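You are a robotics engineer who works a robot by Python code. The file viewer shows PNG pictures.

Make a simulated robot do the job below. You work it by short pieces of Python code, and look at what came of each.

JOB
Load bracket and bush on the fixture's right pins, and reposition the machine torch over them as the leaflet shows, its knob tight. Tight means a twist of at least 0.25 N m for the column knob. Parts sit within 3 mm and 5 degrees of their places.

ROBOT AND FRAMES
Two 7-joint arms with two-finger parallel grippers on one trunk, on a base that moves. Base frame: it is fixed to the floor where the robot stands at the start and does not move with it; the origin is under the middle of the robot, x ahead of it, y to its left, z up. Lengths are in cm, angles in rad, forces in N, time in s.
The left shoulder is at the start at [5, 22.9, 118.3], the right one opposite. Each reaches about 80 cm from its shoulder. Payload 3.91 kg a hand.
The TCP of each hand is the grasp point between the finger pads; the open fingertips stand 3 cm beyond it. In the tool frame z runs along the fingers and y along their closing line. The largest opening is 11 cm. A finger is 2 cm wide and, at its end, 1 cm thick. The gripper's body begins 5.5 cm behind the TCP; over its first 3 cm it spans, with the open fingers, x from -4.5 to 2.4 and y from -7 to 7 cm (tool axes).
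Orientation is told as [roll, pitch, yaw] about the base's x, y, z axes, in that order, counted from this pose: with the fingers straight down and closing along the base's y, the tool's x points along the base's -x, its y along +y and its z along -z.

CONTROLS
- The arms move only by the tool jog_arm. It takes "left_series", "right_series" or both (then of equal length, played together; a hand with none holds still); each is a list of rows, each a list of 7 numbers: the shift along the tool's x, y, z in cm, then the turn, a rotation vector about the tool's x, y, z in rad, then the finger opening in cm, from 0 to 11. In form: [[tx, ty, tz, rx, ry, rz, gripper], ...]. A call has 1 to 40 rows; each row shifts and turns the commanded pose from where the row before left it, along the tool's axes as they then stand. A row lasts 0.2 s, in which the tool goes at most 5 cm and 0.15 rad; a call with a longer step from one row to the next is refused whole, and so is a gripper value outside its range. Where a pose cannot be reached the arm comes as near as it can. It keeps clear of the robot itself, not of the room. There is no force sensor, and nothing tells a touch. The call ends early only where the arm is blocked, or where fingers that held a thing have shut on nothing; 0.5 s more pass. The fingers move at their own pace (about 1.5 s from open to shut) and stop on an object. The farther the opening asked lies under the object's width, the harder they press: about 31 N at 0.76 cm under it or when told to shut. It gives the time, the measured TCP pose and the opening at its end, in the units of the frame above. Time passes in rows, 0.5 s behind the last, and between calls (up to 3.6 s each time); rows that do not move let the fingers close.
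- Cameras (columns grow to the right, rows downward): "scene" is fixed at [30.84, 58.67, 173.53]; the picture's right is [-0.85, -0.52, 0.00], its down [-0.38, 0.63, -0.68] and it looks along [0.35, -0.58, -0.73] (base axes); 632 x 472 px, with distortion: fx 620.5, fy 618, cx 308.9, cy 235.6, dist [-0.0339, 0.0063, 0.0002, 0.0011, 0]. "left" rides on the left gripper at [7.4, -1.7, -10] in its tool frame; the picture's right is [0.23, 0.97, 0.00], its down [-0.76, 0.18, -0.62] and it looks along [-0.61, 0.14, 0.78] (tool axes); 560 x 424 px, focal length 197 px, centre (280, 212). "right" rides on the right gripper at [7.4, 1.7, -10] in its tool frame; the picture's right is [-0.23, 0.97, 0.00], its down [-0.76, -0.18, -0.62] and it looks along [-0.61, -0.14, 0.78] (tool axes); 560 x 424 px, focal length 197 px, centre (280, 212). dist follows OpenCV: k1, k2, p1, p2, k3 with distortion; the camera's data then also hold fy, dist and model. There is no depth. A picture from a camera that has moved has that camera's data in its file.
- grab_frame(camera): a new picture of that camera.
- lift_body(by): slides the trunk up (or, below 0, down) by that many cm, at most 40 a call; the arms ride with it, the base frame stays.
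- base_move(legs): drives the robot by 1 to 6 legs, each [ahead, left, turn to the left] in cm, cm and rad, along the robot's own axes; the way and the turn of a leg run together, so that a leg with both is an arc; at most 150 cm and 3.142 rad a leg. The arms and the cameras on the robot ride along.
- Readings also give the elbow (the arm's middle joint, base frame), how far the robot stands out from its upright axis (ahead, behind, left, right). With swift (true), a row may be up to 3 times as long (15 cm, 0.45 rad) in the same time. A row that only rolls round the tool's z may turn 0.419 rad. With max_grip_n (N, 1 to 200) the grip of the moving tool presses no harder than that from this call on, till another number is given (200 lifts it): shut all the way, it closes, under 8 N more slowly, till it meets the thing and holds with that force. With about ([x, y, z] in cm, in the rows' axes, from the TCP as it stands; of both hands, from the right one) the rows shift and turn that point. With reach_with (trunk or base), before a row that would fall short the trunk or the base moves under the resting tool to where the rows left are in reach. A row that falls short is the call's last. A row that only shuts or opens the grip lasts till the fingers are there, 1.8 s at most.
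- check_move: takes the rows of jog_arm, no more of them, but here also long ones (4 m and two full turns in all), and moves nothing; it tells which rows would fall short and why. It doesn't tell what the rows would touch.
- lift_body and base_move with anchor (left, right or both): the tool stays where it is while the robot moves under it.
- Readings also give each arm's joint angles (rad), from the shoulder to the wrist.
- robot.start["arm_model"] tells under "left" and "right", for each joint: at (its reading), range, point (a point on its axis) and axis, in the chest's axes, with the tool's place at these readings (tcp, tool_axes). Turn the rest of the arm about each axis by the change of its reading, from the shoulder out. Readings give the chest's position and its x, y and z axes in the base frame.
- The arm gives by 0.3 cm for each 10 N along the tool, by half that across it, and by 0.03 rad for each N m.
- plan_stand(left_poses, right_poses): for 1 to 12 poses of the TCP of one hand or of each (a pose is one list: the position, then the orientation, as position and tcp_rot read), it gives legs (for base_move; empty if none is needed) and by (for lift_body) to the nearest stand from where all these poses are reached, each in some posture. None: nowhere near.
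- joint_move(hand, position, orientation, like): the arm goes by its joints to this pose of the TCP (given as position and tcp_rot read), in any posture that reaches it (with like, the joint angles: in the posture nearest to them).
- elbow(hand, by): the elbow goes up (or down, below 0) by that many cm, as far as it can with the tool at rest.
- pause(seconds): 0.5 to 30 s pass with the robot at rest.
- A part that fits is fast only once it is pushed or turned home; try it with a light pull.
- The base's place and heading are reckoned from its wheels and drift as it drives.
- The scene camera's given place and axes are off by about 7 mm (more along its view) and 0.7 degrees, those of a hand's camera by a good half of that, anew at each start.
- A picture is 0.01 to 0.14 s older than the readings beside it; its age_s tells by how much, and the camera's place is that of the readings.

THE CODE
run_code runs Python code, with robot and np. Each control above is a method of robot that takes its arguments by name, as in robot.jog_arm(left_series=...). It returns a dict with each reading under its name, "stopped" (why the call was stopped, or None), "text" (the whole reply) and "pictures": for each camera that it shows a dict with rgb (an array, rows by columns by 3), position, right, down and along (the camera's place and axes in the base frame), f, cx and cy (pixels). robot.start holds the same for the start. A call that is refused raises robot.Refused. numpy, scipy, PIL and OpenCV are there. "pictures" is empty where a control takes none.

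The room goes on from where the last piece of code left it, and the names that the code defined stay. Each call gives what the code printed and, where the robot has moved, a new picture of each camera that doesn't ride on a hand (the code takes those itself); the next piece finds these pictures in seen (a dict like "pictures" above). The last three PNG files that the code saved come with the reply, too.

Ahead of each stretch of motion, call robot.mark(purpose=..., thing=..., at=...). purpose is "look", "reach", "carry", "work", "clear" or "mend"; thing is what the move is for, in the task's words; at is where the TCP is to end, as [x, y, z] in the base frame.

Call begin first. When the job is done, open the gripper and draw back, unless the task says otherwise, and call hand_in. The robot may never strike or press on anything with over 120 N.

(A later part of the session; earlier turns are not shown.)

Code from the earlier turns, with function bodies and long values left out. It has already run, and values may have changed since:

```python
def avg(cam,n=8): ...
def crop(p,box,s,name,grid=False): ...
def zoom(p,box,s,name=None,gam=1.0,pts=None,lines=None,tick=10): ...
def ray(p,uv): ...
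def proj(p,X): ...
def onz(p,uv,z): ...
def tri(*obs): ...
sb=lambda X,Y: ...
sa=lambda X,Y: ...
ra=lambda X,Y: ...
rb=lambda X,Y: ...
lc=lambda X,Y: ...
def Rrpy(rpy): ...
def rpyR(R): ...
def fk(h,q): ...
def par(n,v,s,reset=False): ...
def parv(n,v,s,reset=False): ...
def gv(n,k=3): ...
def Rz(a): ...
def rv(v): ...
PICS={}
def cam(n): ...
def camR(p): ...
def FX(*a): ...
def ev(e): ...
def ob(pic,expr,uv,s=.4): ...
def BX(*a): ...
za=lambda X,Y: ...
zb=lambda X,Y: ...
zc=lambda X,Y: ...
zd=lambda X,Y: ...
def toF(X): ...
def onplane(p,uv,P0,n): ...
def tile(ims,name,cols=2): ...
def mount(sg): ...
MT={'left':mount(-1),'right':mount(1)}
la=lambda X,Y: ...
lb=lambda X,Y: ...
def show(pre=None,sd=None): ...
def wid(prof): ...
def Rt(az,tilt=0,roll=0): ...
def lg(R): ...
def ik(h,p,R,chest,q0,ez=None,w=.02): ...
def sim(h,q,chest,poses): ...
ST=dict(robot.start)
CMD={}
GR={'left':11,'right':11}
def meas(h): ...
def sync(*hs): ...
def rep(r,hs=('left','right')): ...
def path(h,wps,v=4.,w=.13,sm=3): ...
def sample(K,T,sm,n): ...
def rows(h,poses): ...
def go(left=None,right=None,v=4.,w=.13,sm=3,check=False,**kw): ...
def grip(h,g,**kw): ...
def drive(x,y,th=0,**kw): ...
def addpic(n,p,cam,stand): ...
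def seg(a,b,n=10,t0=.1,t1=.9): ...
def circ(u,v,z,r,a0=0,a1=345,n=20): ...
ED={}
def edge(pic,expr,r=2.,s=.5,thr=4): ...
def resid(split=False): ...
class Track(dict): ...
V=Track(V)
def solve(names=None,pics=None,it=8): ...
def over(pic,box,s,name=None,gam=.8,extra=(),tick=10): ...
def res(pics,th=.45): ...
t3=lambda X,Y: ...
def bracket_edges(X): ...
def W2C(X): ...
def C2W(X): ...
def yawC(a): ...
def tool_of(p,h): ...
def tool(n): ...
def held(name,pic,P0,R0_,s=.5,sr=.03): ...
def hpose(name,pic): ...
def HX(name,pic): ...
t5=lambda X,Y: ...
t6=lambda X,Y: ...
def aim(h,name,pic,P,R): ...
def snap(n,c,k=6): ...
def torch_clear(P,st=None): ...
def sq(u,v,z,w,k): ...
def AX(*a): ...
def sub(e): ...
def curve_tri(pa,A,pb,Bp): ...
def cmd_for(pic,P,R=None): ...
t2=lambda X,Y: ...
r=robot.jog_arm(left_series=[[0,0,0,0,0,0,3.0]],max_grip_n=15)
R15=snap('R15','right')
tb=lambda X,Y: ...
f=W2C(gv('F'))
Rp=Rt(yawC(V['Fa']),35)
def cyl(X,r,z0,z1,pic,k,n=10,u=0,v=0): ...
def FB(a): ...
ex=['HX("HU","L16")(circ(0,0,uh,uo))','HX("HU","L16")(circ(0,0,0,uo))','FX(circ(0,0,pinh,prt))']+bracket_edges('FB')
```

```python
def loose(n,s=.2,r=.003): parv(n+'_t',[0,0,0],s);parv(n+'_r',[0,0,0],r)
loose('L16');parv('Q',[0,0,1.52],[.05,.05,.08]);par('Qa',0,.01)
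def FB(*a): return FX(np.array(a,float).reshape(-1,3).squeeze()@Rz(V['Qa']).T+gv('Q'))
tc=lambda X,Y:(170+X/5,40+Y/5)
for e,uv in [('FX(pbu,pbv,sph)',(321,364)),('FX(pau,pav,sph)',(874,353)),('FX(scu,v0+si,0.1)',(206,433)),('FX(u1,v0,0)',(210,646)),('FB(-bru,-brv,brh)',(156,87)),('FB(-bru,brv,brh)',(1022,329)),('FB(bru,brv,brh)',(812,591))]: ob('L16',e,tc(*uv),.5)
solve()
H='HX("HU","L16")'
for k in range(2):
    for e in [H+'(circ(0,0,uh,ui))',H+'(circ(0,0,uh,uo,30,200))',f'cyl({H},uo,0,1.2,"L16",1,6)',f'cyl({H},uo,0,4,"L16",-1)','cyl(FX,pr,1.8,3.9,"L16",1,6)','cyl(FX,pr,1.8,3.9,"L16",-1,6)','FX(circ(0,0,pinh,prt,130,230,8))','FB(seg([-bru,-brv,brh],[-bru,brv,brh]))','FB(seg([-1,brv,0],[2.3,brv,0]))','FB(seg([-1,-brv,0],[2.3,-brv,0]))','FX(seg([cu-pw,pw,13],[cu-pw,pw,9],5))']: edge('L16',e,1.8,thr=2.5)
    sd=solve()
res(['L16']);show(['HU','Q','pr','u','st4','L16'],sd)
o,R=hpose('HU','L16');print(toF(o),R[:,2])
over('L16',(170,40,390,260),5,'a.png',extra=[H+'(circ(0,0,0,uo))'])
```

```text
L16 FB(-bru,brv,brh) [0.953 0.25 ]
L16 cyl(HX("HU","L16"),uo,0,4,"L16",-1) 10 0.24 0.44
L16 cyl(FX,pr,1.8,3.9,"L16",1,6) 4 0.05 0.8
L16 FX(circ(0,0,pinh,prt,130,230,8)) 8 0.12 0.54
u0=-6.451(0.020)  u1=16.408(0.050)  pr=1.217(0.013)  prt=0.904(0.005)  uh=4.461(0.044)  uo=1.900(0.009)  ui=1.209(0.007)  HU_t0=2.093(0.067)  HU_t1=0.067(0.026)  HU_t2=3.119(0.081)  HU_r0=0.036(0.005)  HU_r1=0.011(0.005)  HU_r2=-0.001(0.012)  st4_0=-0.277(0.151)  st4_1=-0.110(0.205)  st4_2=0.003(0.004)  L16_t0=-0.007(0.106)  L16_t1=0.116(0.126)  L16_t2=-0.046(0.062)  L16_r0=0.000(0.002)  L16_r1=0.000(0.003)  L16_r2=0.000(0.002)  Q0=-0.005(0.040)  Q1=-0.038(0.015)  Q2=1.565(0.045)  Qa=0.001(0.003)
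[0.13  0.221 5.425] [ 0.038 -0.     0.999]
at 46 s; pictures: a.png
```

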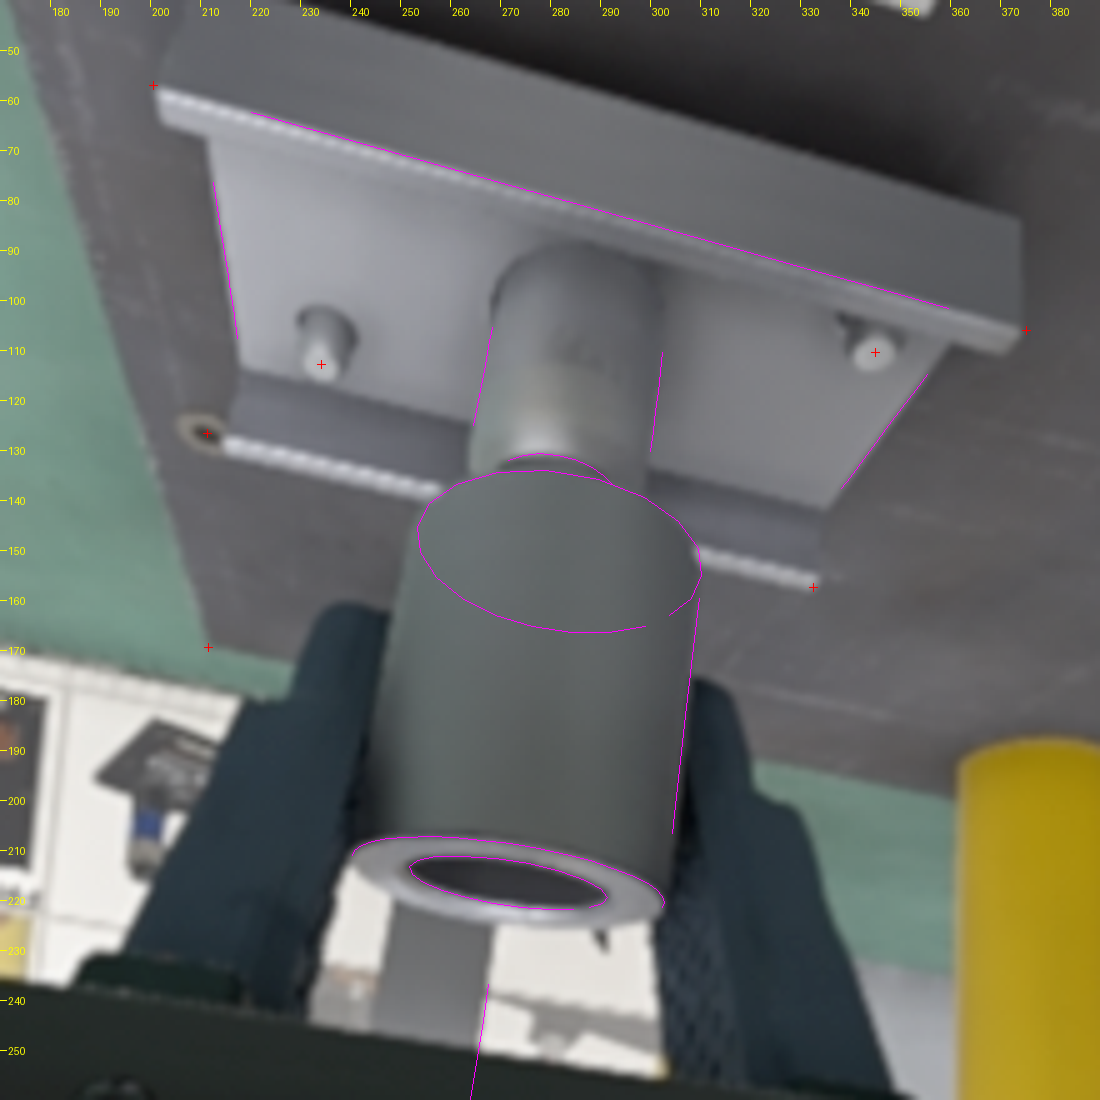

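```python
parv('HU_r',[0,0,0],.003,True);ED.pop(('L16',H+'(circ(0,0,uh,ui))'));ED.pop(('L16',H+'(circ(0,0,uh,uo,30,200))'))
for k in list(ED):
    if k[0]=='L13': ED.pop(k)
solve()
for k in range(2):
    for e in [H+'(circ(0,0,uh,uo))',H+'(circ(0,0,0,uo,60,160,8))']: edge('L16',e,1.8,thr=2.5)
    solve()
o,R=hpose('HU','L16');print(toF(o),R[:,2],V['uh'])
Rw=rv(np.cross(R[:,2],[0,0,1]))@R
a=aim('left','HU','L16',FX(0,0,V['Q2']),Rw);print(a[0])
go(left=[(a[0]+[0,0,3.4],a[1],None,.5),(a[0]+[0,0,1.8],a[1])],v=.8)
L17=snap('L17','left');loose('L17');parv('L17_t',gv('L16_t'),.12,True)
over('L17',(170,40,390,260),5,'a.png',extra=['HX("HU","L17")(circ(0,0,uh,uo))','HX("HU","L17")(circ(0,0,0,uo))']+bracket_edges('FB'))
```

```text
[0.146 0.206 5.488] [0.003 0.002 1.   ] 4.496799078651887
[68.12  -1.375 93.382]
t 47.0 stopped None base [27.56, -6.13, -0.004] chest [27.35, -6.13, 118.5]
  left [68.13 -1.14 95.12] [0.0, -0.615, -0.036] g 3.74 dev [ 0.01  0.24 -0.06] [-0.003 -0.001 -0.005] 
     q [1.946, 0.255, -2.21, 2.185, 0.927, -1.164, 2.114] el [60.74, 22.8, 128.62]
at 47 s; pictures: scene, a.png
```

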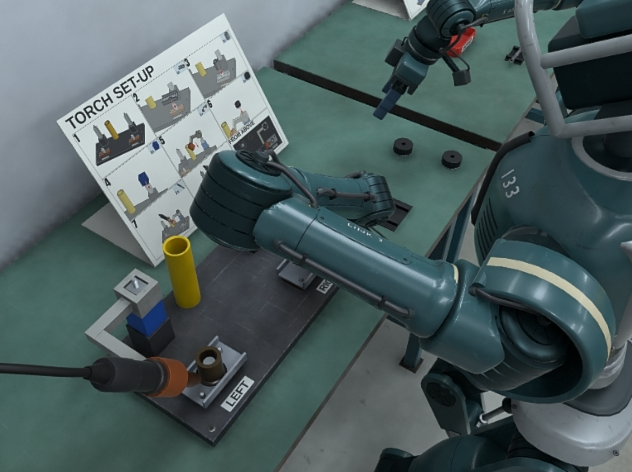

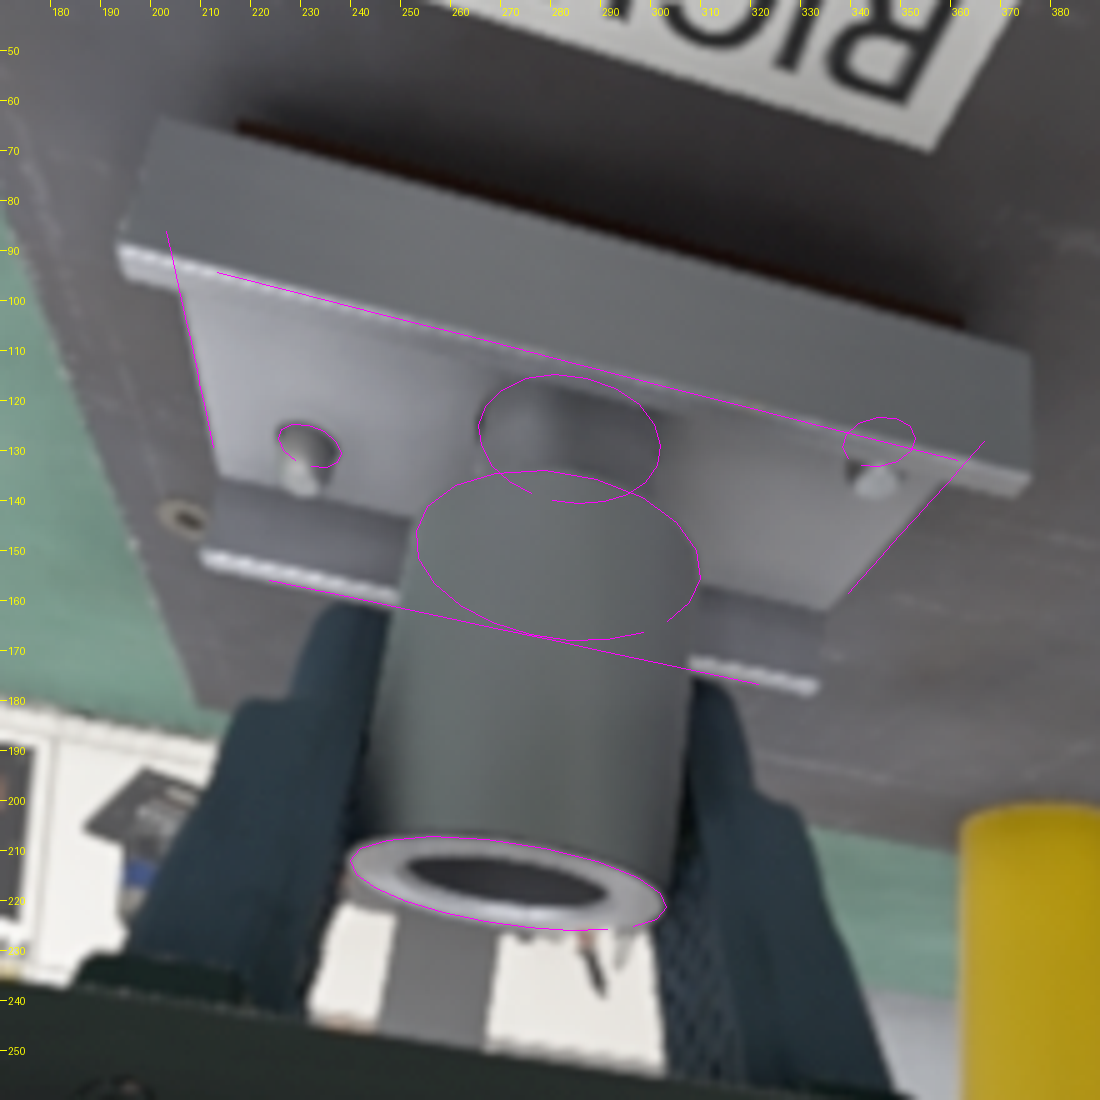

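```python
go(left=[(a[0]+[0,0.03,-.15],a[1])],v=.8)
L18=snap('L18','left');loose('L18');parv('L18_t',gv('L16_t'),.15,True)
for k in range(2):
    for e in ['FB(seg([-bru,-brv,brh],[-bru,brv,brh]))','FB(seg([0,brv,0],[2.3,brv,0],6))','FB(seg([0,-brv,0],[2.3,-brv,0],6))','FB(seg([-bru,-brv,-.4],[-bru,brv,-.4]))','FX(seg([-3,v0,0],[u1,v0,0]))']: edge('L18',e,2,thr=2.5)
    solve(['L18'],['L18'])
print(toF(hpose('HU','L18')[0]),V['Q2']);res(['L18'])
over('L18',(170,40,390,260),5,'a.png',extra=['HX("HU","L18")(circ(0,0,uh,uo))','HX("HU","L18")(circ(0,0,0,uo))'])
```

```text
t 48.2 stopped None base [27.56, -6.13, -0.004] chest [27.35, -6.12, 118.5]
  left [68.18 -1.39 93.24] [0.0, -0.615, -0.036] g 3.74 dev [ 0.06 -0.04  0.01] [-0.003 -0.001 -0.005] 
     q [1.895, 0.241, -2.232, 2.164, 0.871, -1.169, 2.138] el [61.64, 22.67, 127.2]
[0.12  0.073 1.616] 1.570874507298744
L18 FB(seg([-bru,-brv,brh],[-bru,brv,brh])) 9 -0.03 0.91
at 48 s; pictures: scene, a.png
```

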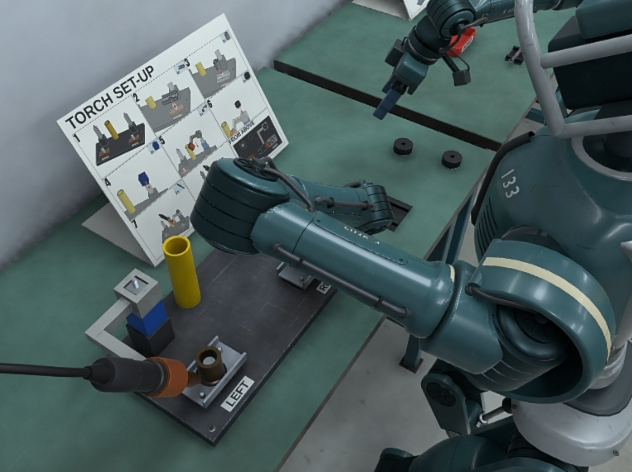

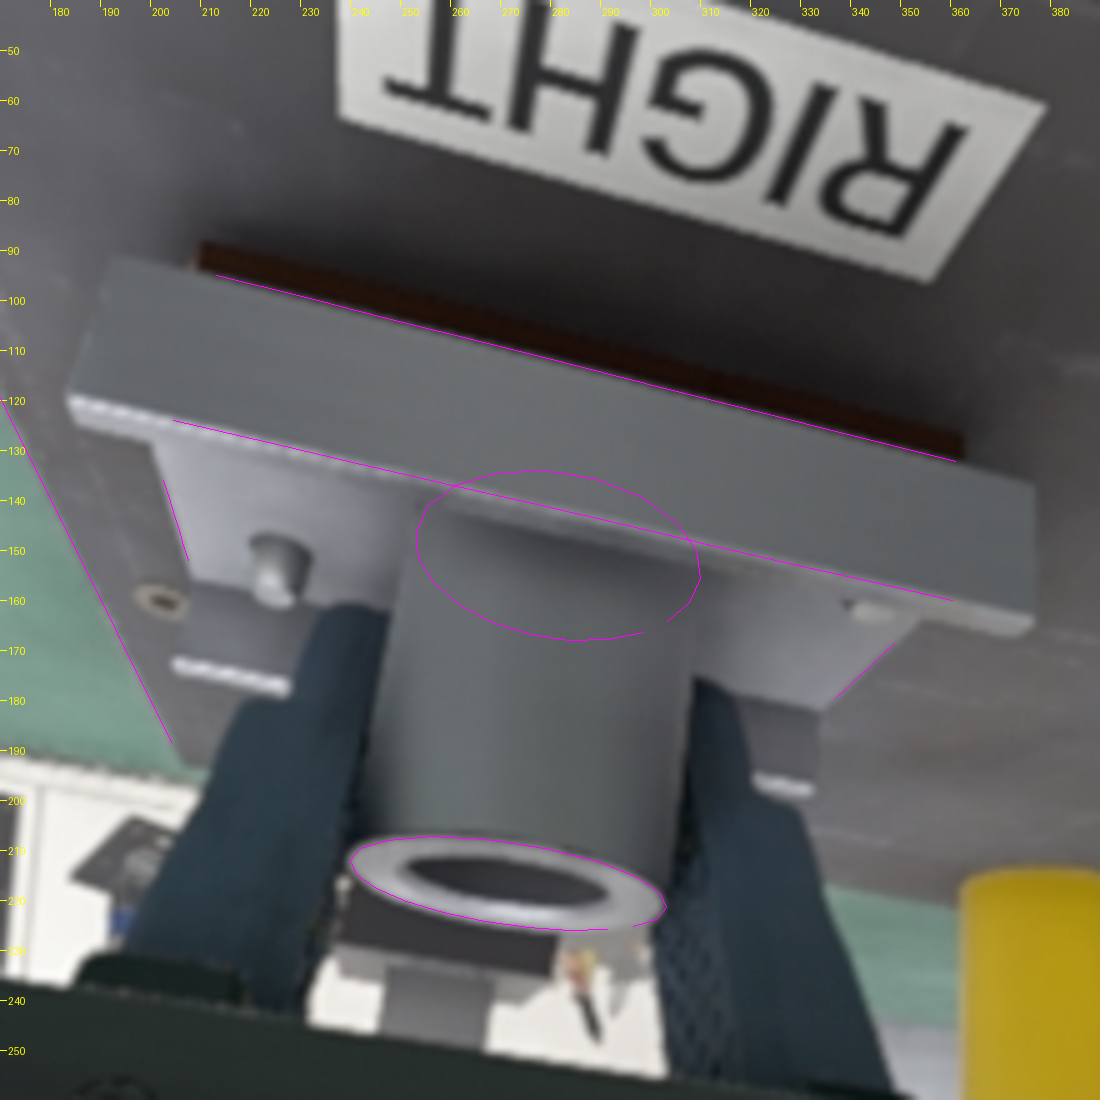

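```python
parv('O',[0,9.8,14.4],.7);par('Oa',.555,.05);par('Ob',0,.02)
def oframe(D=None):
    R=Rz(V['Fa'])@rv([-V['Oa'],0,0])@rv([0,V['Ob'],0]);return FX(gv('O')+[0,V['D'] if D is None else D,0]),R
def OX(*a):
    t,R=oframe();return t+np.array(a,float).reshape(-1,3).squeeze()@R.T
for n,v in dict(ro=2.75,rh1=2.05,rh2=2.15,rcol=2.45,rbar=1.55,rnoz=1.2).items(): par(n,v,.3)
for n,v in dict(lo=5,lcol=1.3,lh1=6,lh2=10.8,lte=14,ltip=12.4).items(): par(n,v,1)
ob('S0','OX(0,0,lte)',zc(140,422),.7);ob('R0','OX(0,0,lte)',rb(1413,802),.7)
ob('R0','OX(0,0,0)',rb(722,545),1);ob('R0','OX(0,0,-lo)',rb(533,478),1);ob('R0','OX(0,0,-ltip)',rb(313,394),1);ob('L1','OX(0,0,-ltip)',t3(906,702),1);ob('R0','OX(0,0,lh1)',rb(985,645),1);ob('R0','OX(0,0,lh2)',rb(1245,738),1);ob('R0','OX(0,0,lcol)',rb(778,566),1)
solve(['O','l'+'o','lt','lh','lc'])
TO=['O','lo','lt','lh','lc','ro','rh','rcol','rbar','rnoz']
for k in range(3):
    for p in['R0','S0']:
        for sg in(1,-1):
            for e in [f'cyl(OX,ro,-4.3,-.3,"{p}",{sg},6)',f'cyl(OX,rh1,2,5.5,"{p}",{sg},6)',f'cyl(OX,rh2,6.5,9.5,"{p}",{sg},6)']: edge(p,e,2.5 if k==0 else 1.5)
    for sg in(1,-1): edge('R0',f'cyl(OX,rnoz,-10,-7.5,"R0",{sg},5)',1.5)
    sd=solve(TO)
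show(TO,sd)
ex=['OX(circ(0,0,0,ro))','OX(circ(0,0,-lo,ro))','OX(circ(0,0,lcol,rcol))','OX(circ(0,0,-5.8,rbar))','OX(circ(0,0,-ltip,.8))']
tile([over('R0',(400,180,560,270),8,extra=ex),over('S0',(60,330,220,420),8,extra=ex)],'a.png',1)
```

```text
O0=-0.069(0.039)  O1=9.556(0.092)  O2=14.385(0.144)  Oa=0.558(0.004)  Ob=-0.015(0.005)  ro=2.473(0.017)  rh1=1.857(0.017)  rh2=1.962(0.015)  rcol=2.450  rbar=1.550  rnoz=1.117(0.042)  lo=5.147(0.269)  lcol=1.370(0.242)  lh1=6.059(0.226)  lh2=11.036(0.211)  lte=13.837(0.183)  ltip=12.177(0.259)
at 48 s; pictures: a.png
```

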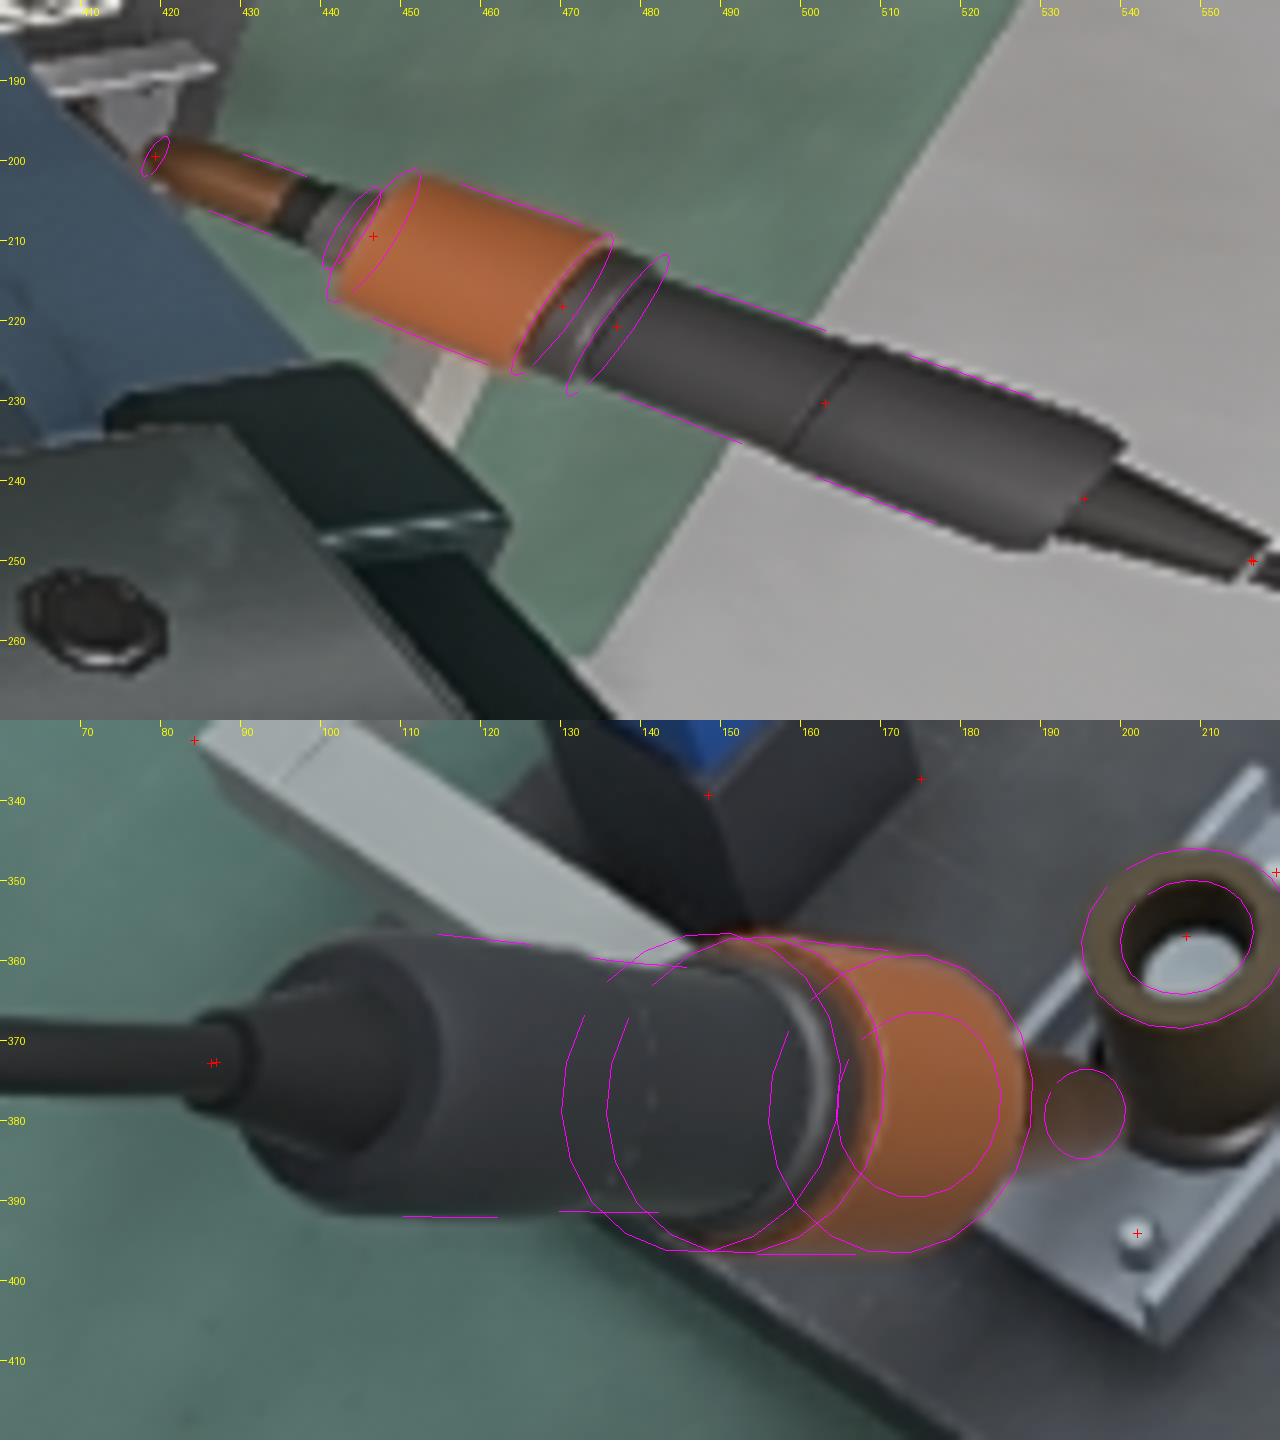

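```python
def boxpts(x,y,z,d=.8):
    g=[np.linspace(a,b,max(2,int(np.ceil((b-a)/d))+1)) for a,b in(x,y,z)];return np.array(np.meshgrid(*g)).reshape(3,-1).T
def handpts(h,g):
    m,M=MT[h]
    P={'finger':np.r_[boxpts((-1,1),(g/2,g/2+1),(1,3)),boxpts((-1,1),(-g/2-1,-g/2),(1,3)),boxpts((-1,1),(g/2,g/2+1.5),(-5.5,1)),boxpts((-1,1),(-g/2-1.5,-g/2),(-5.5,1))],
       'body':np.r_[boxpts((-2.4,2.4),(-5.6,5.6),(-11,-5.5)),boxpts((-4.5,-2.4),(-1.6,1.6),(-11,-6.5)),boxpts((-3.8,3.8),(-3.8,3.8),(-23,-11),1.5)],
       'cam':m+boxpts((-2.2,2.2),(-2,2),(-3,.3))@M.T}
    return P
def dbox(Q,c,hs): return np.linalg.norm(np.maximum(np.abs(Q-c)-hs,0),axis=1)
def dcyl(Q,p,a,s0,s1,r):
    q=Q-p;s=q@a;rr=np.linalg.norm(q-np.outer(s,a),axis=1);return np.hypot(np.maximum(rr-r,0),np.maximum(np.maximum(s0-s,s-s1),0))
WS={'torch':'L','arm':'L'}
def obst(P):
    Q=toF(P);D=V['D'];Z=np.array([0,0,1.]);a=np.array([0,np.sin(.558),np.cos(.558)]);o={}
    o['plate']=np.minimum(dbox(Q,[5,13,-1],[11.5,21,1]),dbox(Q,[16,0,-3.4],[32,60,1.5]))
    for n,d in(('R',0),('L',D)):
        o['col'+n]=np.minimum(dbox(Q,[V['cu'],d,2.75],[2.4,2.4,2.75]),np.minimum(dbox(Q,[V['cu'],d,7.1],[1.25,1.25,7.1]),dcyl(Q,[V['cu'],d,0],Z,14,16,.4)))
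        o['bush'+n]=np.minimum(dcyl(Q,[0,d,0],Z,0,6.1,1.9),dbox(Q,[0,d,1.5],[2.9,5,1.5]))
    o['tube']=dcyl(Q,[V['yu'],V['yv'],0],Z,0,13.5,2.1)
    if WS['arm']:
        d=D if WS['arm']=='L' else 0
        o['hub']=dbox(Q,[V['cu'],d,10],[2.3,2.3,4.55]);o['arm']=np.minimum(np.minimum(dbox(Q,[V['cu'],d+5.8,12.65],[.9,3.6,.9]),dbox(Q,[7,d+8.5,12.65],[6,.9,.9])),dcyl(Q,[0,d+9.56,14.4],a,-5,0,2.5))
    if WS['torch']:
        p,ax={'L':([0,D+9.56,14.4],a),'R':([0,9.56,14.4],a),'Y':([V['yu'],V['yv'],13.45],Z)}[WS['torch']]
        o['torch']=np.minimum(dcyl(Q,p,ax,0,11,2),dcyl(Q,p,ax,-12.2,14,1.2));o['lead']=dcyl(Q,p,ax,14,28,.6)
    return o
def clear(h,wps,th=3,**kw):
    x=path(h,wps,**kw);n=int(np.ceil(x[1][-1]))+x[2]-1;best={};q=np.array(ST[h+'_joint angles']);ch=np.array(ST['chest position'])
    for i,(p,R,g) in enumerate(sample(*x,n)):
        q,e,el,wr=ik(h,p,R,ch,q);HP={k:np.array(C2W(p))+P@R.T for k,P in handpts(h,g).items()};HP['fore']=np.linspace(el,wr,12);HP['elbow']=el[None]
        for k,P in HP.items():
            for m,d in obst(P).items():
                d=d.min()-{'fore':4.3,'elbow':6.5}.get(k,0)
                if d<min(th,best.get((k,m),(9,))[0]): best[(k,m)]=(round(float(d),1),i)
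        if i%4==0 or i==n-1: print(i,q.round(2),round(e,2),el.round(0))
    print(n,best)
ot,oR=oframe();oR=Rz(V['Fa'])@rv([-V['Oa'],0,0]);ax=oR[:,2]
Rg=oR@Rt(40,60);tg=W2C(OX(0,0,3.8));c=CMD['left'][0];print(tg)
yt=W2C(FX(V['yu'],V['yv'],V['yh']+3.8));Ry=Rt(10,60)
GR['left']=4.8
w1=[(c+[-1,0,7],None,4.8),([60,16,110],rv([-.2,0,0])@Rt(20,45),6),(tg-8*Rg[:,2],Rg,6.5)]
clear('left',w1+[(tg,Rg),(tg+14.5*ax,Rg,3.7),(yt+[0,0,15],Ry),(yt,Ry)])
GR['left']=3.0
```

```text
[ 69.258  36.313 105.519]
0 [ 1.92  0.24 -2.21  2.18  0.9  -1.18  2.14] 0.0 [ 61.  23. 128.]
4 [ 2.2   0.54 -2.12  2.49  1.09 -1.29  2.18] 0.0 [ 55.  31. 134.]
8 [ 2.87  0.96 -2.57  2.51  1.48 -1.16  1.86] 4.48 [ 39.  42. 136.]
12 [ 2.92  1.94 -2.46  2.47  1.04 -1.65  1.42] 0.0 [ 32.  46. 108.]
16 [ 2.9   1.84 -2.49  2.18  1.07 -1.45  1.29] 0.0 [ 32.  47. 111.]
20 [ 2.9   1.51 -2.48  2.11  1.21 -1.33  1.31] 0.0 [ 35.  48. 121.]
24 [ 2.61  0.95 -2.38  2.13  1.09 -1.1   1.61] 0.0 [ 43.  41. 134.]
28 [ 2.34  0.68 -2.36  2.1   0.81 -1.09  1.85] 0.0 [ 51.  35. 135.]
31 [ 2.14  0.66 -2.4   2.1   0.56 -1.13  2.03] 0.0 [ 54.  35. 131.]
32 {('finger', 'bushR'): (0.4, 0), ('finger', 'torch'): (0.5, 16), ('finger', 'arm'): (3.0, 14), ('body', 'torch'): (1.9, 15), ('body', 'lead'): (2.9, 17), ('finger', 'lead'): (0.0, 19), ('finger', 'tube'): (1.5, 31)}
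at 48 s; pictures: none, as the robot has not moved
```

```python
Rg=oR@Rt(50,60);GR['left']=4.8
w1=[(c+[0,0,8],None,4.8),([67,15,112],rv([-.15,0,0])@Rt(25,28),6),(tg-7*Rg[:,2],Rg,6.5)]
full=w1+[(tg,Rg),(tg+14.5*ax,Rg,3.7),(yt+[0,0,15],Ry),(yt,Ry)]
clear('left',full);go(left=full,check=True)
GR['left']=3.0
```

```text
0 [ 1.92  0.24 -2.21  2.18  0.9  -1.18  2.13] 0.0 [ 61.  23. 128.]
4 [ 2.21  0.57 -2.08  2.31  1.31 -1.2   1.94] 0.0 [ 55.  32. 134.]
8 [ 2.44  1.09 -2.12  2.35  1.51 -1.4   1.78] 0.0 [ 43.  44. 130.]
12 [ 2.47  1.62 -2.19  2.36  1.11 -1.54  1.73] 0.0 [ 33.  48. 118.]
16 [ 2.52  1.63 -2.14  2.09  1.17 -1.5   1.46] 0.0 [ 33.  48. 118.]
20 [ 2.5   1.37 -2.12  2.11  1.18 -1.41  1.46] 0.0 [ 38.  47. 124.]
24 [ 2.35  0.92 -2.09  2.09  1.02 -1.26  1.57] 0.0 [ 47.  40. 132.]
28 [ 2.09  0.78 -2.18  2.11  0.65 -1.21  1.8 ] 0.0 [ 53.  37. 129.]
30 [ 2.    0.76 -2.21  2.1   0.54 -1.22  1.88] 0.0 [ 54.  37. 127.]
31 {('finger', 'bushR'): (0.4, 0), ('finger', 'torch'): (0.6, 15), ('body', 'torch'): (2.0, 14), ('body', 'lead'): (2.9, 16), ('finger', 'lead'): (0.0, 18), ('finger', 'tube'): (1.5, 30)}
NOT MOVED 31 every row is in reach
at 48 s; pictures: scene
```

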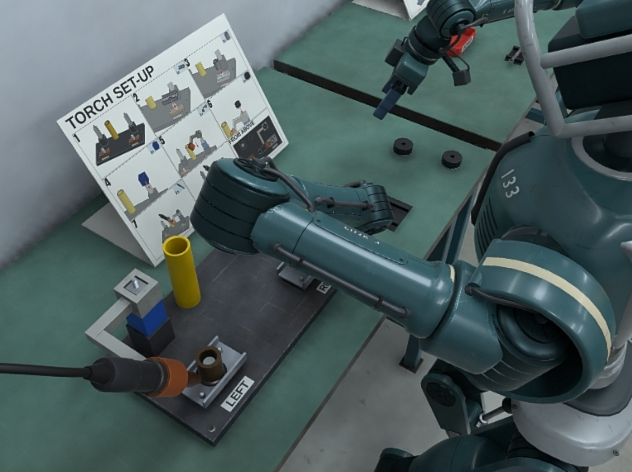

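```python
robot.mark(purpose='clear',thing='bush',at=list(map(float,c+[0,0,8])))
grip('left',4.8,max_grip_n=200)
robot.mark(purpose='reach',thing='machine torch',at=list(map(float,tg)))
go(left=w1)
L19=snap('L19','left');loose('L19');S19=snap('S19','scene');R19=snap('R19','right')
ex=['OX(circ(0,0,0,ro))','OX(circ(0,0,-lo,ro))','OX(circ(0,0,lh1,rh2))','OX(circ(0,0,-ltip,.8))','FX(circ(0,D,1.5+uh,uo))']
over('L19',(0,0,560,330),3,'a.png',extra=ex,tick=20)
ex=['FX(circ(0,0,1.5+uh,uo))','FX(circ(0,0,1.5+uh,ui))','FX(circ(0,0,1.5,uo))']
tile([over('S19',(260,210,360,310),8,extra=ex),over('R19',(460,20,560,120),8,extra=ex)],'b.png')
```

```text
t 48.8 stopped None base [27.56, -6.13, -0.004] chest [27.35, -6.1, 118.51]
  left [68.2  -1.29 93.22] [0.002, -0.615, -0.036] g 4.82 dev [ 0.08  0.06 -0.01] [-0.001 -0.002 -0.004] 
     q [1.895, 0.243, -2.232, 2.164, 0.871, -1.169, 2.138] el [61.64, 22.67, 127.2]
t 52.6 stopped None base [27.56, -6.13, -0.004] chest [27.3, -6.12, 118.36]
  left [ 65.65  34.32 110.9 ] [-0.407, -0.557, 1.15] g 6.53 dev [ 0.34 -0.01 -0.05] [-0.001  0.007 -0.001] 
     q [2.403, 1.637, -2.073, 2.367, 1.14, -1.576, 1.716] el [32.81, 48.06, 117.45]
at 53 s; pictures: scene, a.png, b.png
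```

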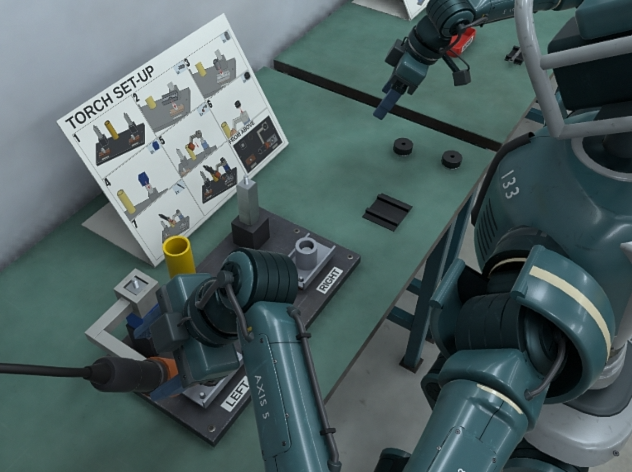

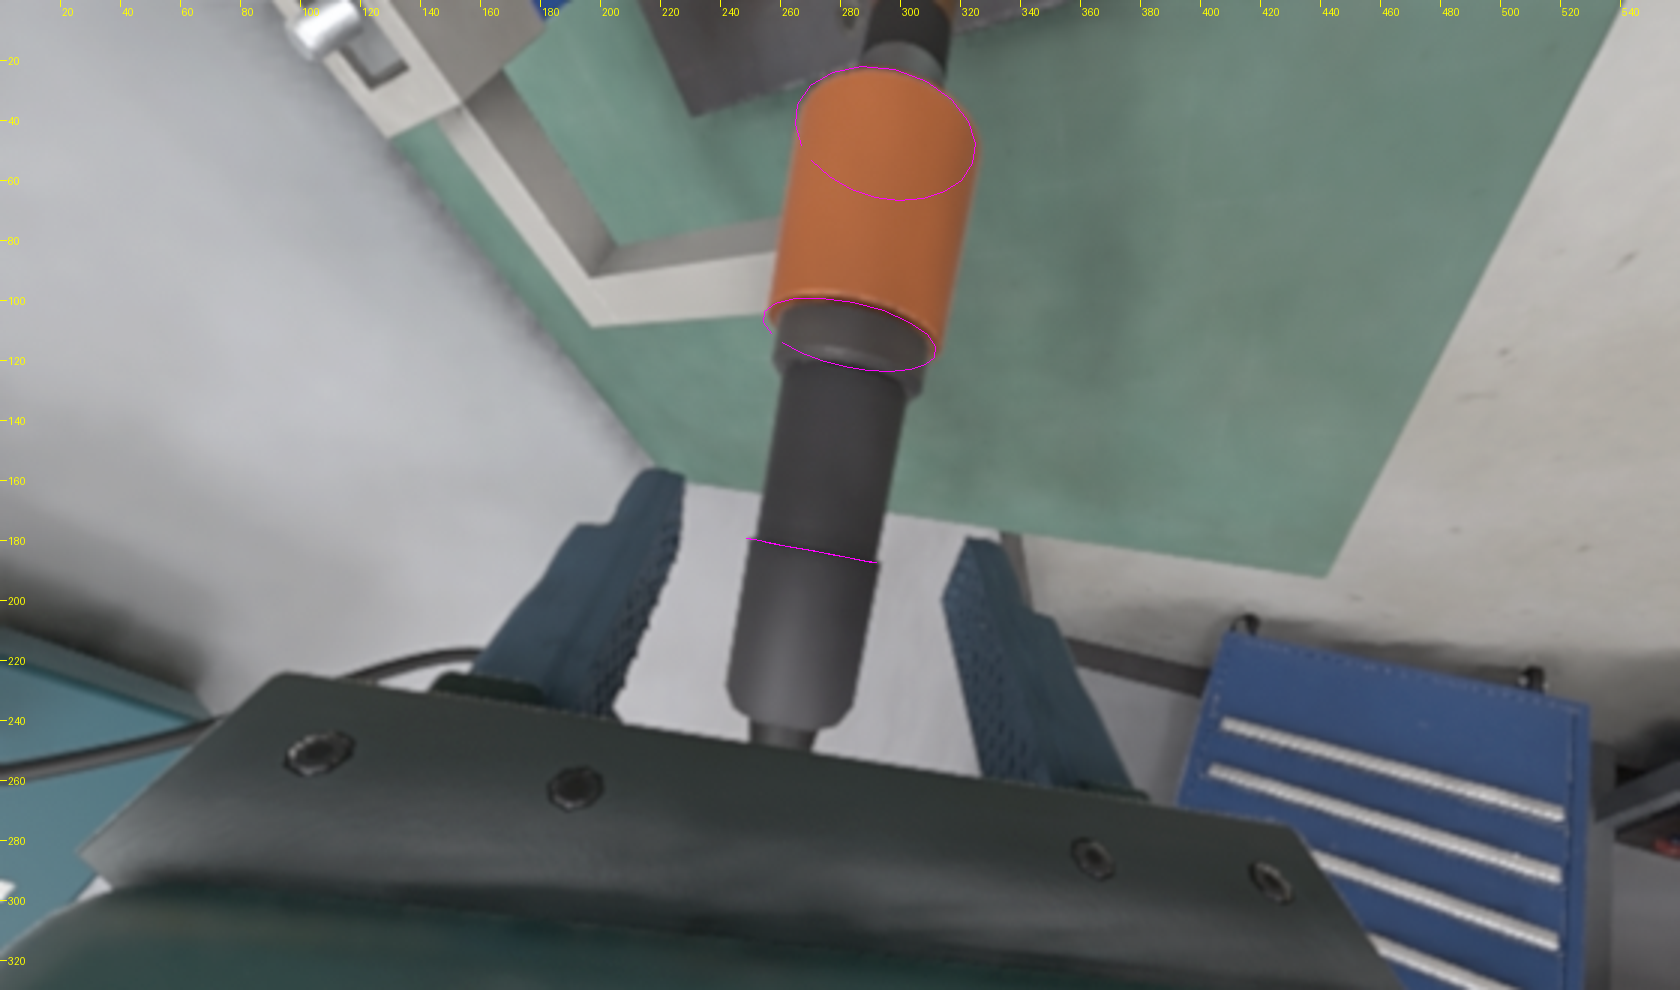

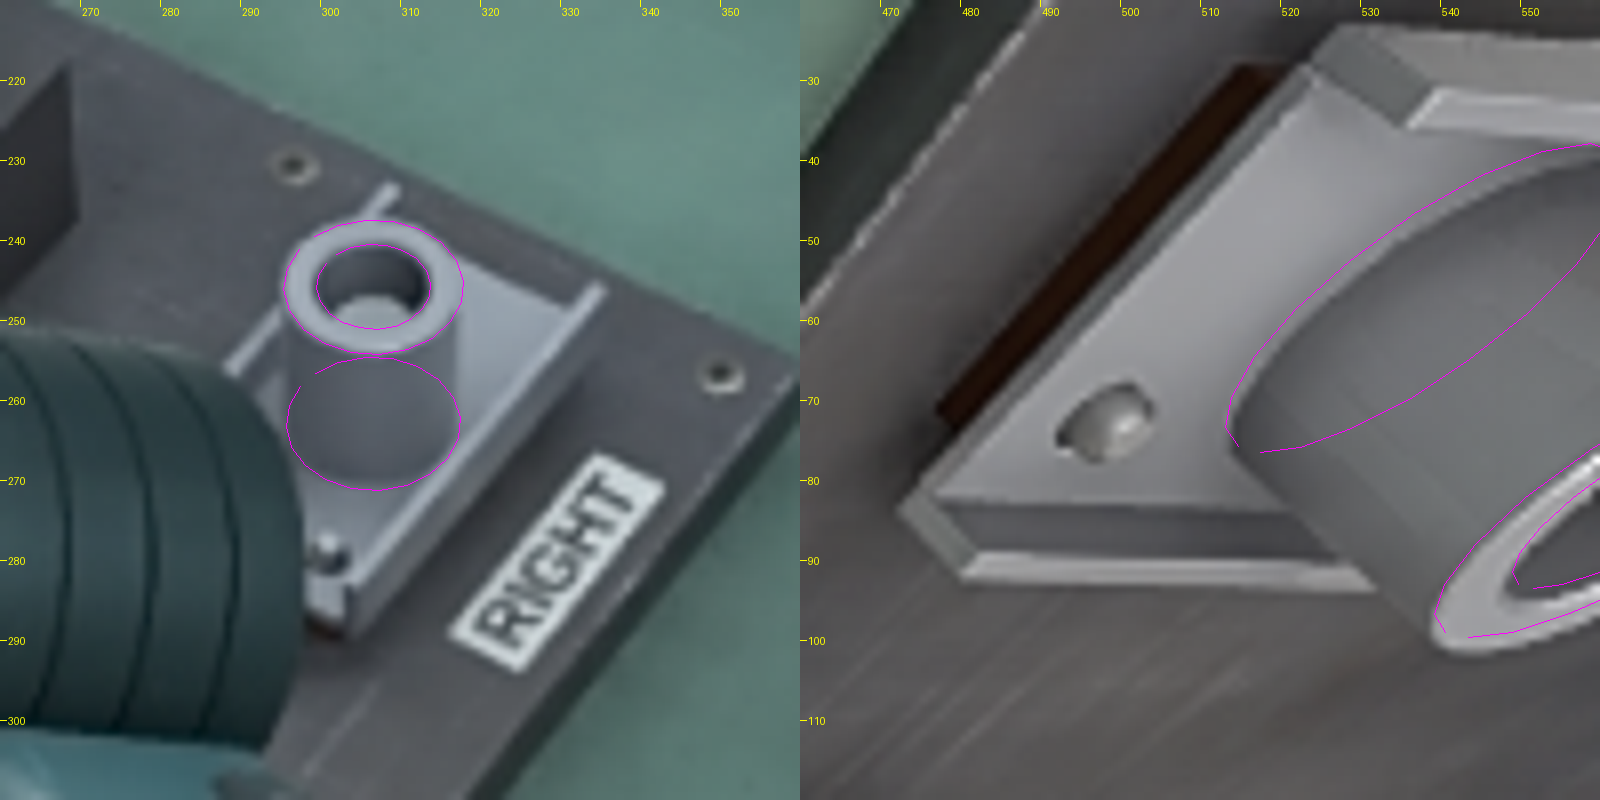

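```python
par('rcol',2.15,.2,True)
for e,uv in [('AX(barw,barv+barw,barz)',(592,327)),('AX(hw,hw,hz1)',(387,140)),('FX(u1,v1,0)',(693,118))]: ob('L19',e,t3(*uv),.7)
for k in range(2):
    for sg in(1,-1):
        for e in [f'cyl(OX,ro,-4.3,-.3,"L19",{sg},6)',f'cyl(OX,rh1,2.5,5.5,"L19",{sg},6)',f'cyl(OX,rh2,6.5,9.5,"L19",{sg},6)']: edge('L19',e,2.)
    sd=solve()
show(TO+['L19'],sd);res(['L19'])
ot,oR=oframe();ax=oR[:,2];Rg=oR@Rt(50,60)
a=cmd_for('L19',OX(0,0,4.0),Rg);print(a[0],tg)
go(left=[(a[0],a[1],5.6)],v=2.2)
L20=snap('L20','left');loose('L20')
ex=['OX(circ(0,0,0,ro))','OX(circ(0,0,-lo,ro))','OX(circ(0,0,lh1,rh2))','cyl(OX,rh1,2,5.5,"L20",1)','cyl(OX,rh1,2,5.5,"L20",-1)']
over('L20',(100,0,460,280),4,'a.png',extra=ex,tick=20)
```

```text
O0=-0.129(0.085)  O1=9.544(0.099)  O2=14.416(0.158)  Oa=0.559(0.004)  Ob=-0.014(0.004)  ro=2.470(0.014)  rh1=1.822(0.012)  rh2=1.962(0.012)  rcol=2.150  rbar=1.550  rnoz=1.117(0.043)  lo=5.142(0.269)  lcol=1.371(0.242)  lh1=6.058(0.226)  lh2=11.035(0.212)  lte=13.854(0.184)  ltip=12.166(0.263)  L19_t0=0.060(0.122)  L19_t1=0.002(0.117)  L19_t2=0.040(0.099)  L19_r0=-0.001(0.003)  L19_r1=-0.000(0.003)  L19_r2=-0.000(0.002)
L19 AX(hw,hw,hz1) [ 1.046 -0.101]
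L19 FX(u1,v1,0) [-1.1   -0.056]
[ 69.007  36.37  105.741] [ 69.258  36.313 105.519]
t 54.4 stopped None base [27.56, -6.13, -0.004] chest [27.29, -6.11, 118.36]
  left [ 69.09  36.42 105.75] [-0.437, -0.566, 1.17] g 5.48 dev [0.08 0.05 0.01] [-0.    -0.003 -0.001] 
     q [2.262, 1.613, -2.173, 2.26, 0.974, -1.349, 1.744] el [33.41, 48.18, 117.69]
at 54 s; pictures: scene, a.png
```

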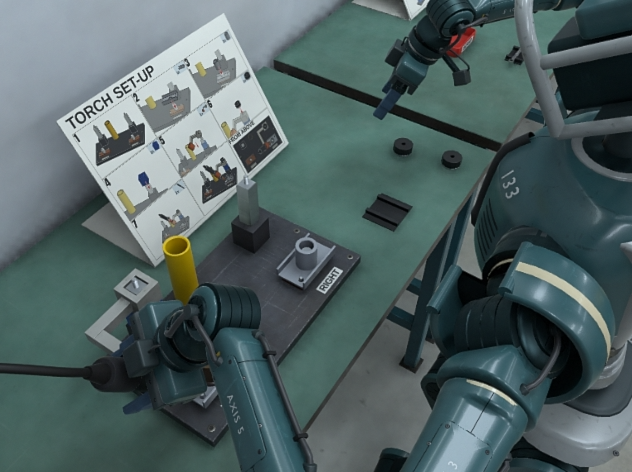

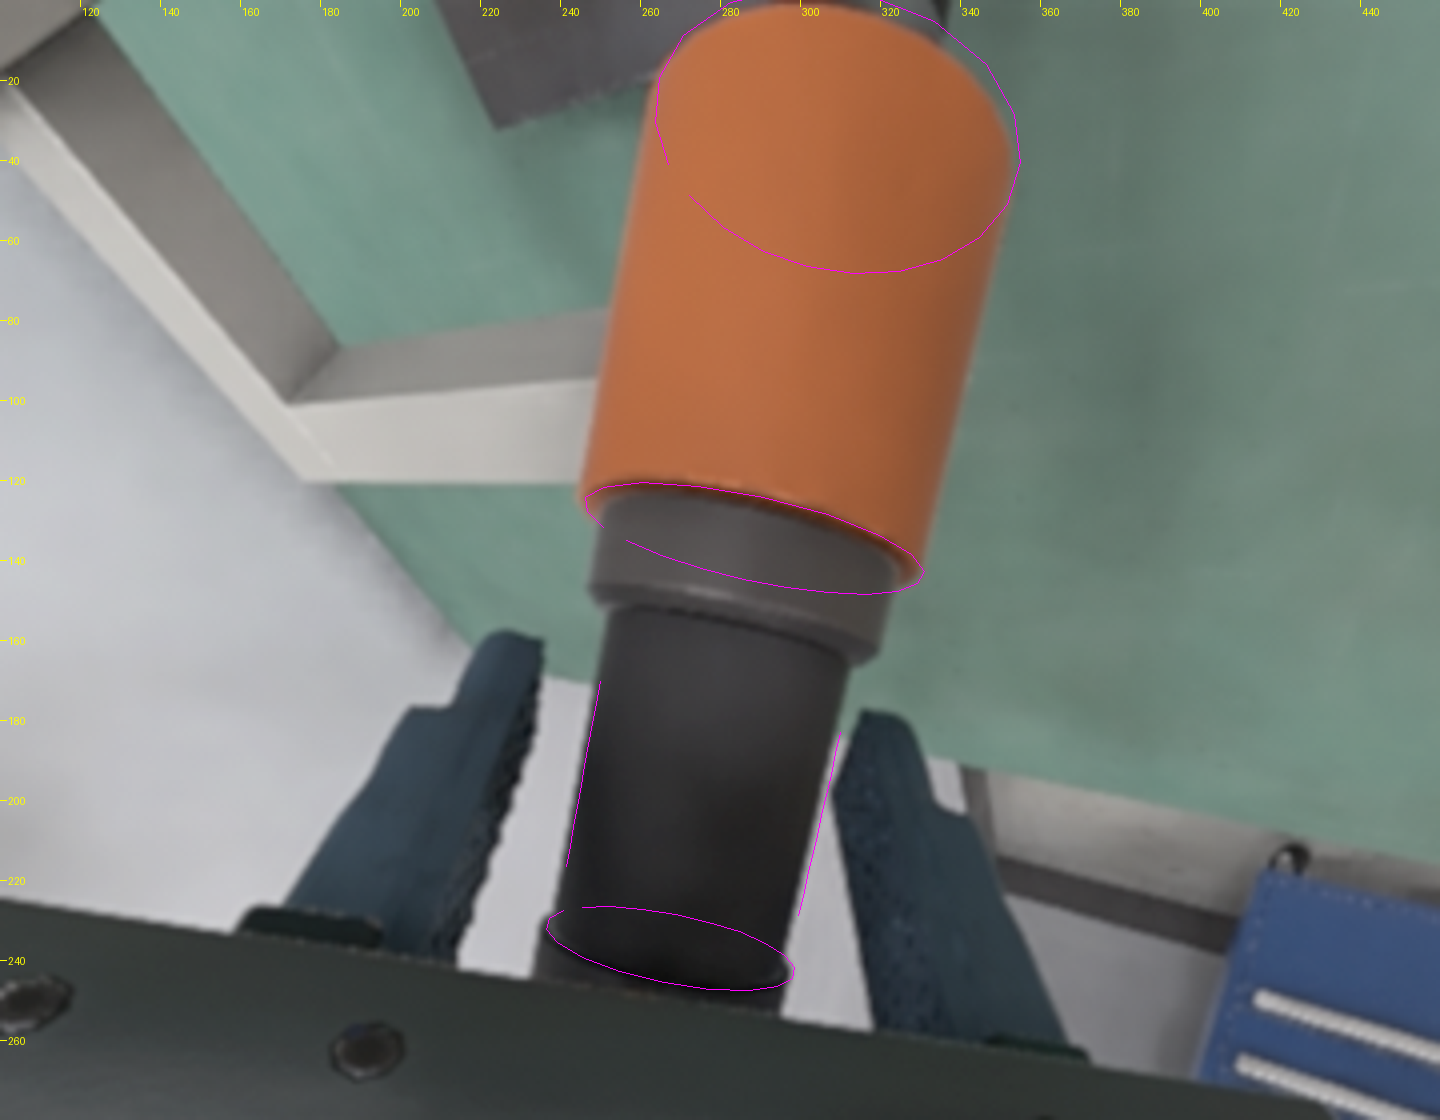

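```python
t4=lambda X,Y:(100+X/4,Y/4)
for e,uv in [('AX(barw,barv+barw,barz)',(303,483)),('AX(-barw,barv-barw,barz)',(286,406)),('FX(u1,v1,0)',(496,130))]: ob('L20',e,t4(*uv),.7)
for k in range(2):
    for sg in(1,-1):
        for e in [f'cyl(OX,ro,-4.3,-.3,"L20",{sg},6)',f'cyl(OX,rh1,2.5,5.5,"L20",{sg},6)',f'cyl(OX,rcol,.5,1.1,"L20",{sg},4)']: edge('L20',e,2.)
    edge('L20','OX(circ(0,0,-lo,ro-.05,190,280,10))',4);edge('L19','OX(circ(0,0,-lo,ro-.05,190,280,10))',3)
    sd=solve()
show(TO+['L20'],sd);res(['L20'])
ot,oR=oframe();ax=oR[:,2];t,R=tool('L20');print((OX(0,0,4)-t)@R,ax@R)
grip('left',0)
L21=snap('L21','left')
c=CMD['left'][0];axc=Rz(-V['st4_2'])@ax
robot.mark(purpose='carry',thing='machine torch',at=list(map(float,yt)))
go(left=[(c+7*axc,None)],v=1.5)
L22=snap('L22','left');loose('L22')
tile([over('L21',(100,0,400,280),3,extra=ex[:3],tick=20),over('L22',(100,0,400,280),3,extra=ex[:2]+['AX(seg([barw,3,barz],[barw,9.4,barz],2,0,1))'],tick=20)],'a.png')
```

```text
O0=-0.125(0.077)  O1=9.547(0.098)  O2=14.425(0.157)  Oa=0.560(0.004)  Ob=-0.014(0.004)  ro=2.476(0.013)  rh1=1.818(0.010)  rh2=1.962(0.012)  rcol=2.154(0.015)  rbar=1.550  rnoz=1.117(0.042)  lo=5.045(0.185)  lcol=1.369(0.242)  lh1=6.056(0.226)  lh2=11.033(0.212)  lte=13.848(0.184)  ltip=12.169(0.262)  L20_t0=-0.049(0.104)  L20_t1=0.015(0.097)  L20_t2=-0.051(0.078)  L20_r0=-0.000(0.002)  L20_r1=-0.000(0.003)  L20_r2=-0.000(0.002)
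[-0.002  0.026  0.095] [-0.868 -0.005 -0.497]
t 55.2 stopped None base [27.56, -6.13, -0.004] chest [27.3, -6.11, 118.36]
  left [ 69.09  36.44 105.74] [-0.435, -0.565, 1.169] g 3.67 dev [ 0.08  0.07 -0.  ] [-0.001 -0.001 -0.001] 
     q [2.262, 1.613, -2.173, 2.26, 0.974, -1.349, 1.744] el [33.41, 48.18, 117.69]
t 57.1 stopped None base [26.89, -6.19, -0.003] chest [27.23, -6.22, 118.5]
  left [ 69.37  40.19 111.46] [-0.434, -0.565, 1.166] g 3.65 dev [ 0.36  0.1  -0.21] [-0.    -0.    -0.004] 
     q [2.33, 1.644, -2.021, 2.152, 1.127, -1.449, 1.529] el [32.65, 47.89, 117.22]
at 57 s; pictures: scene, a.png
```

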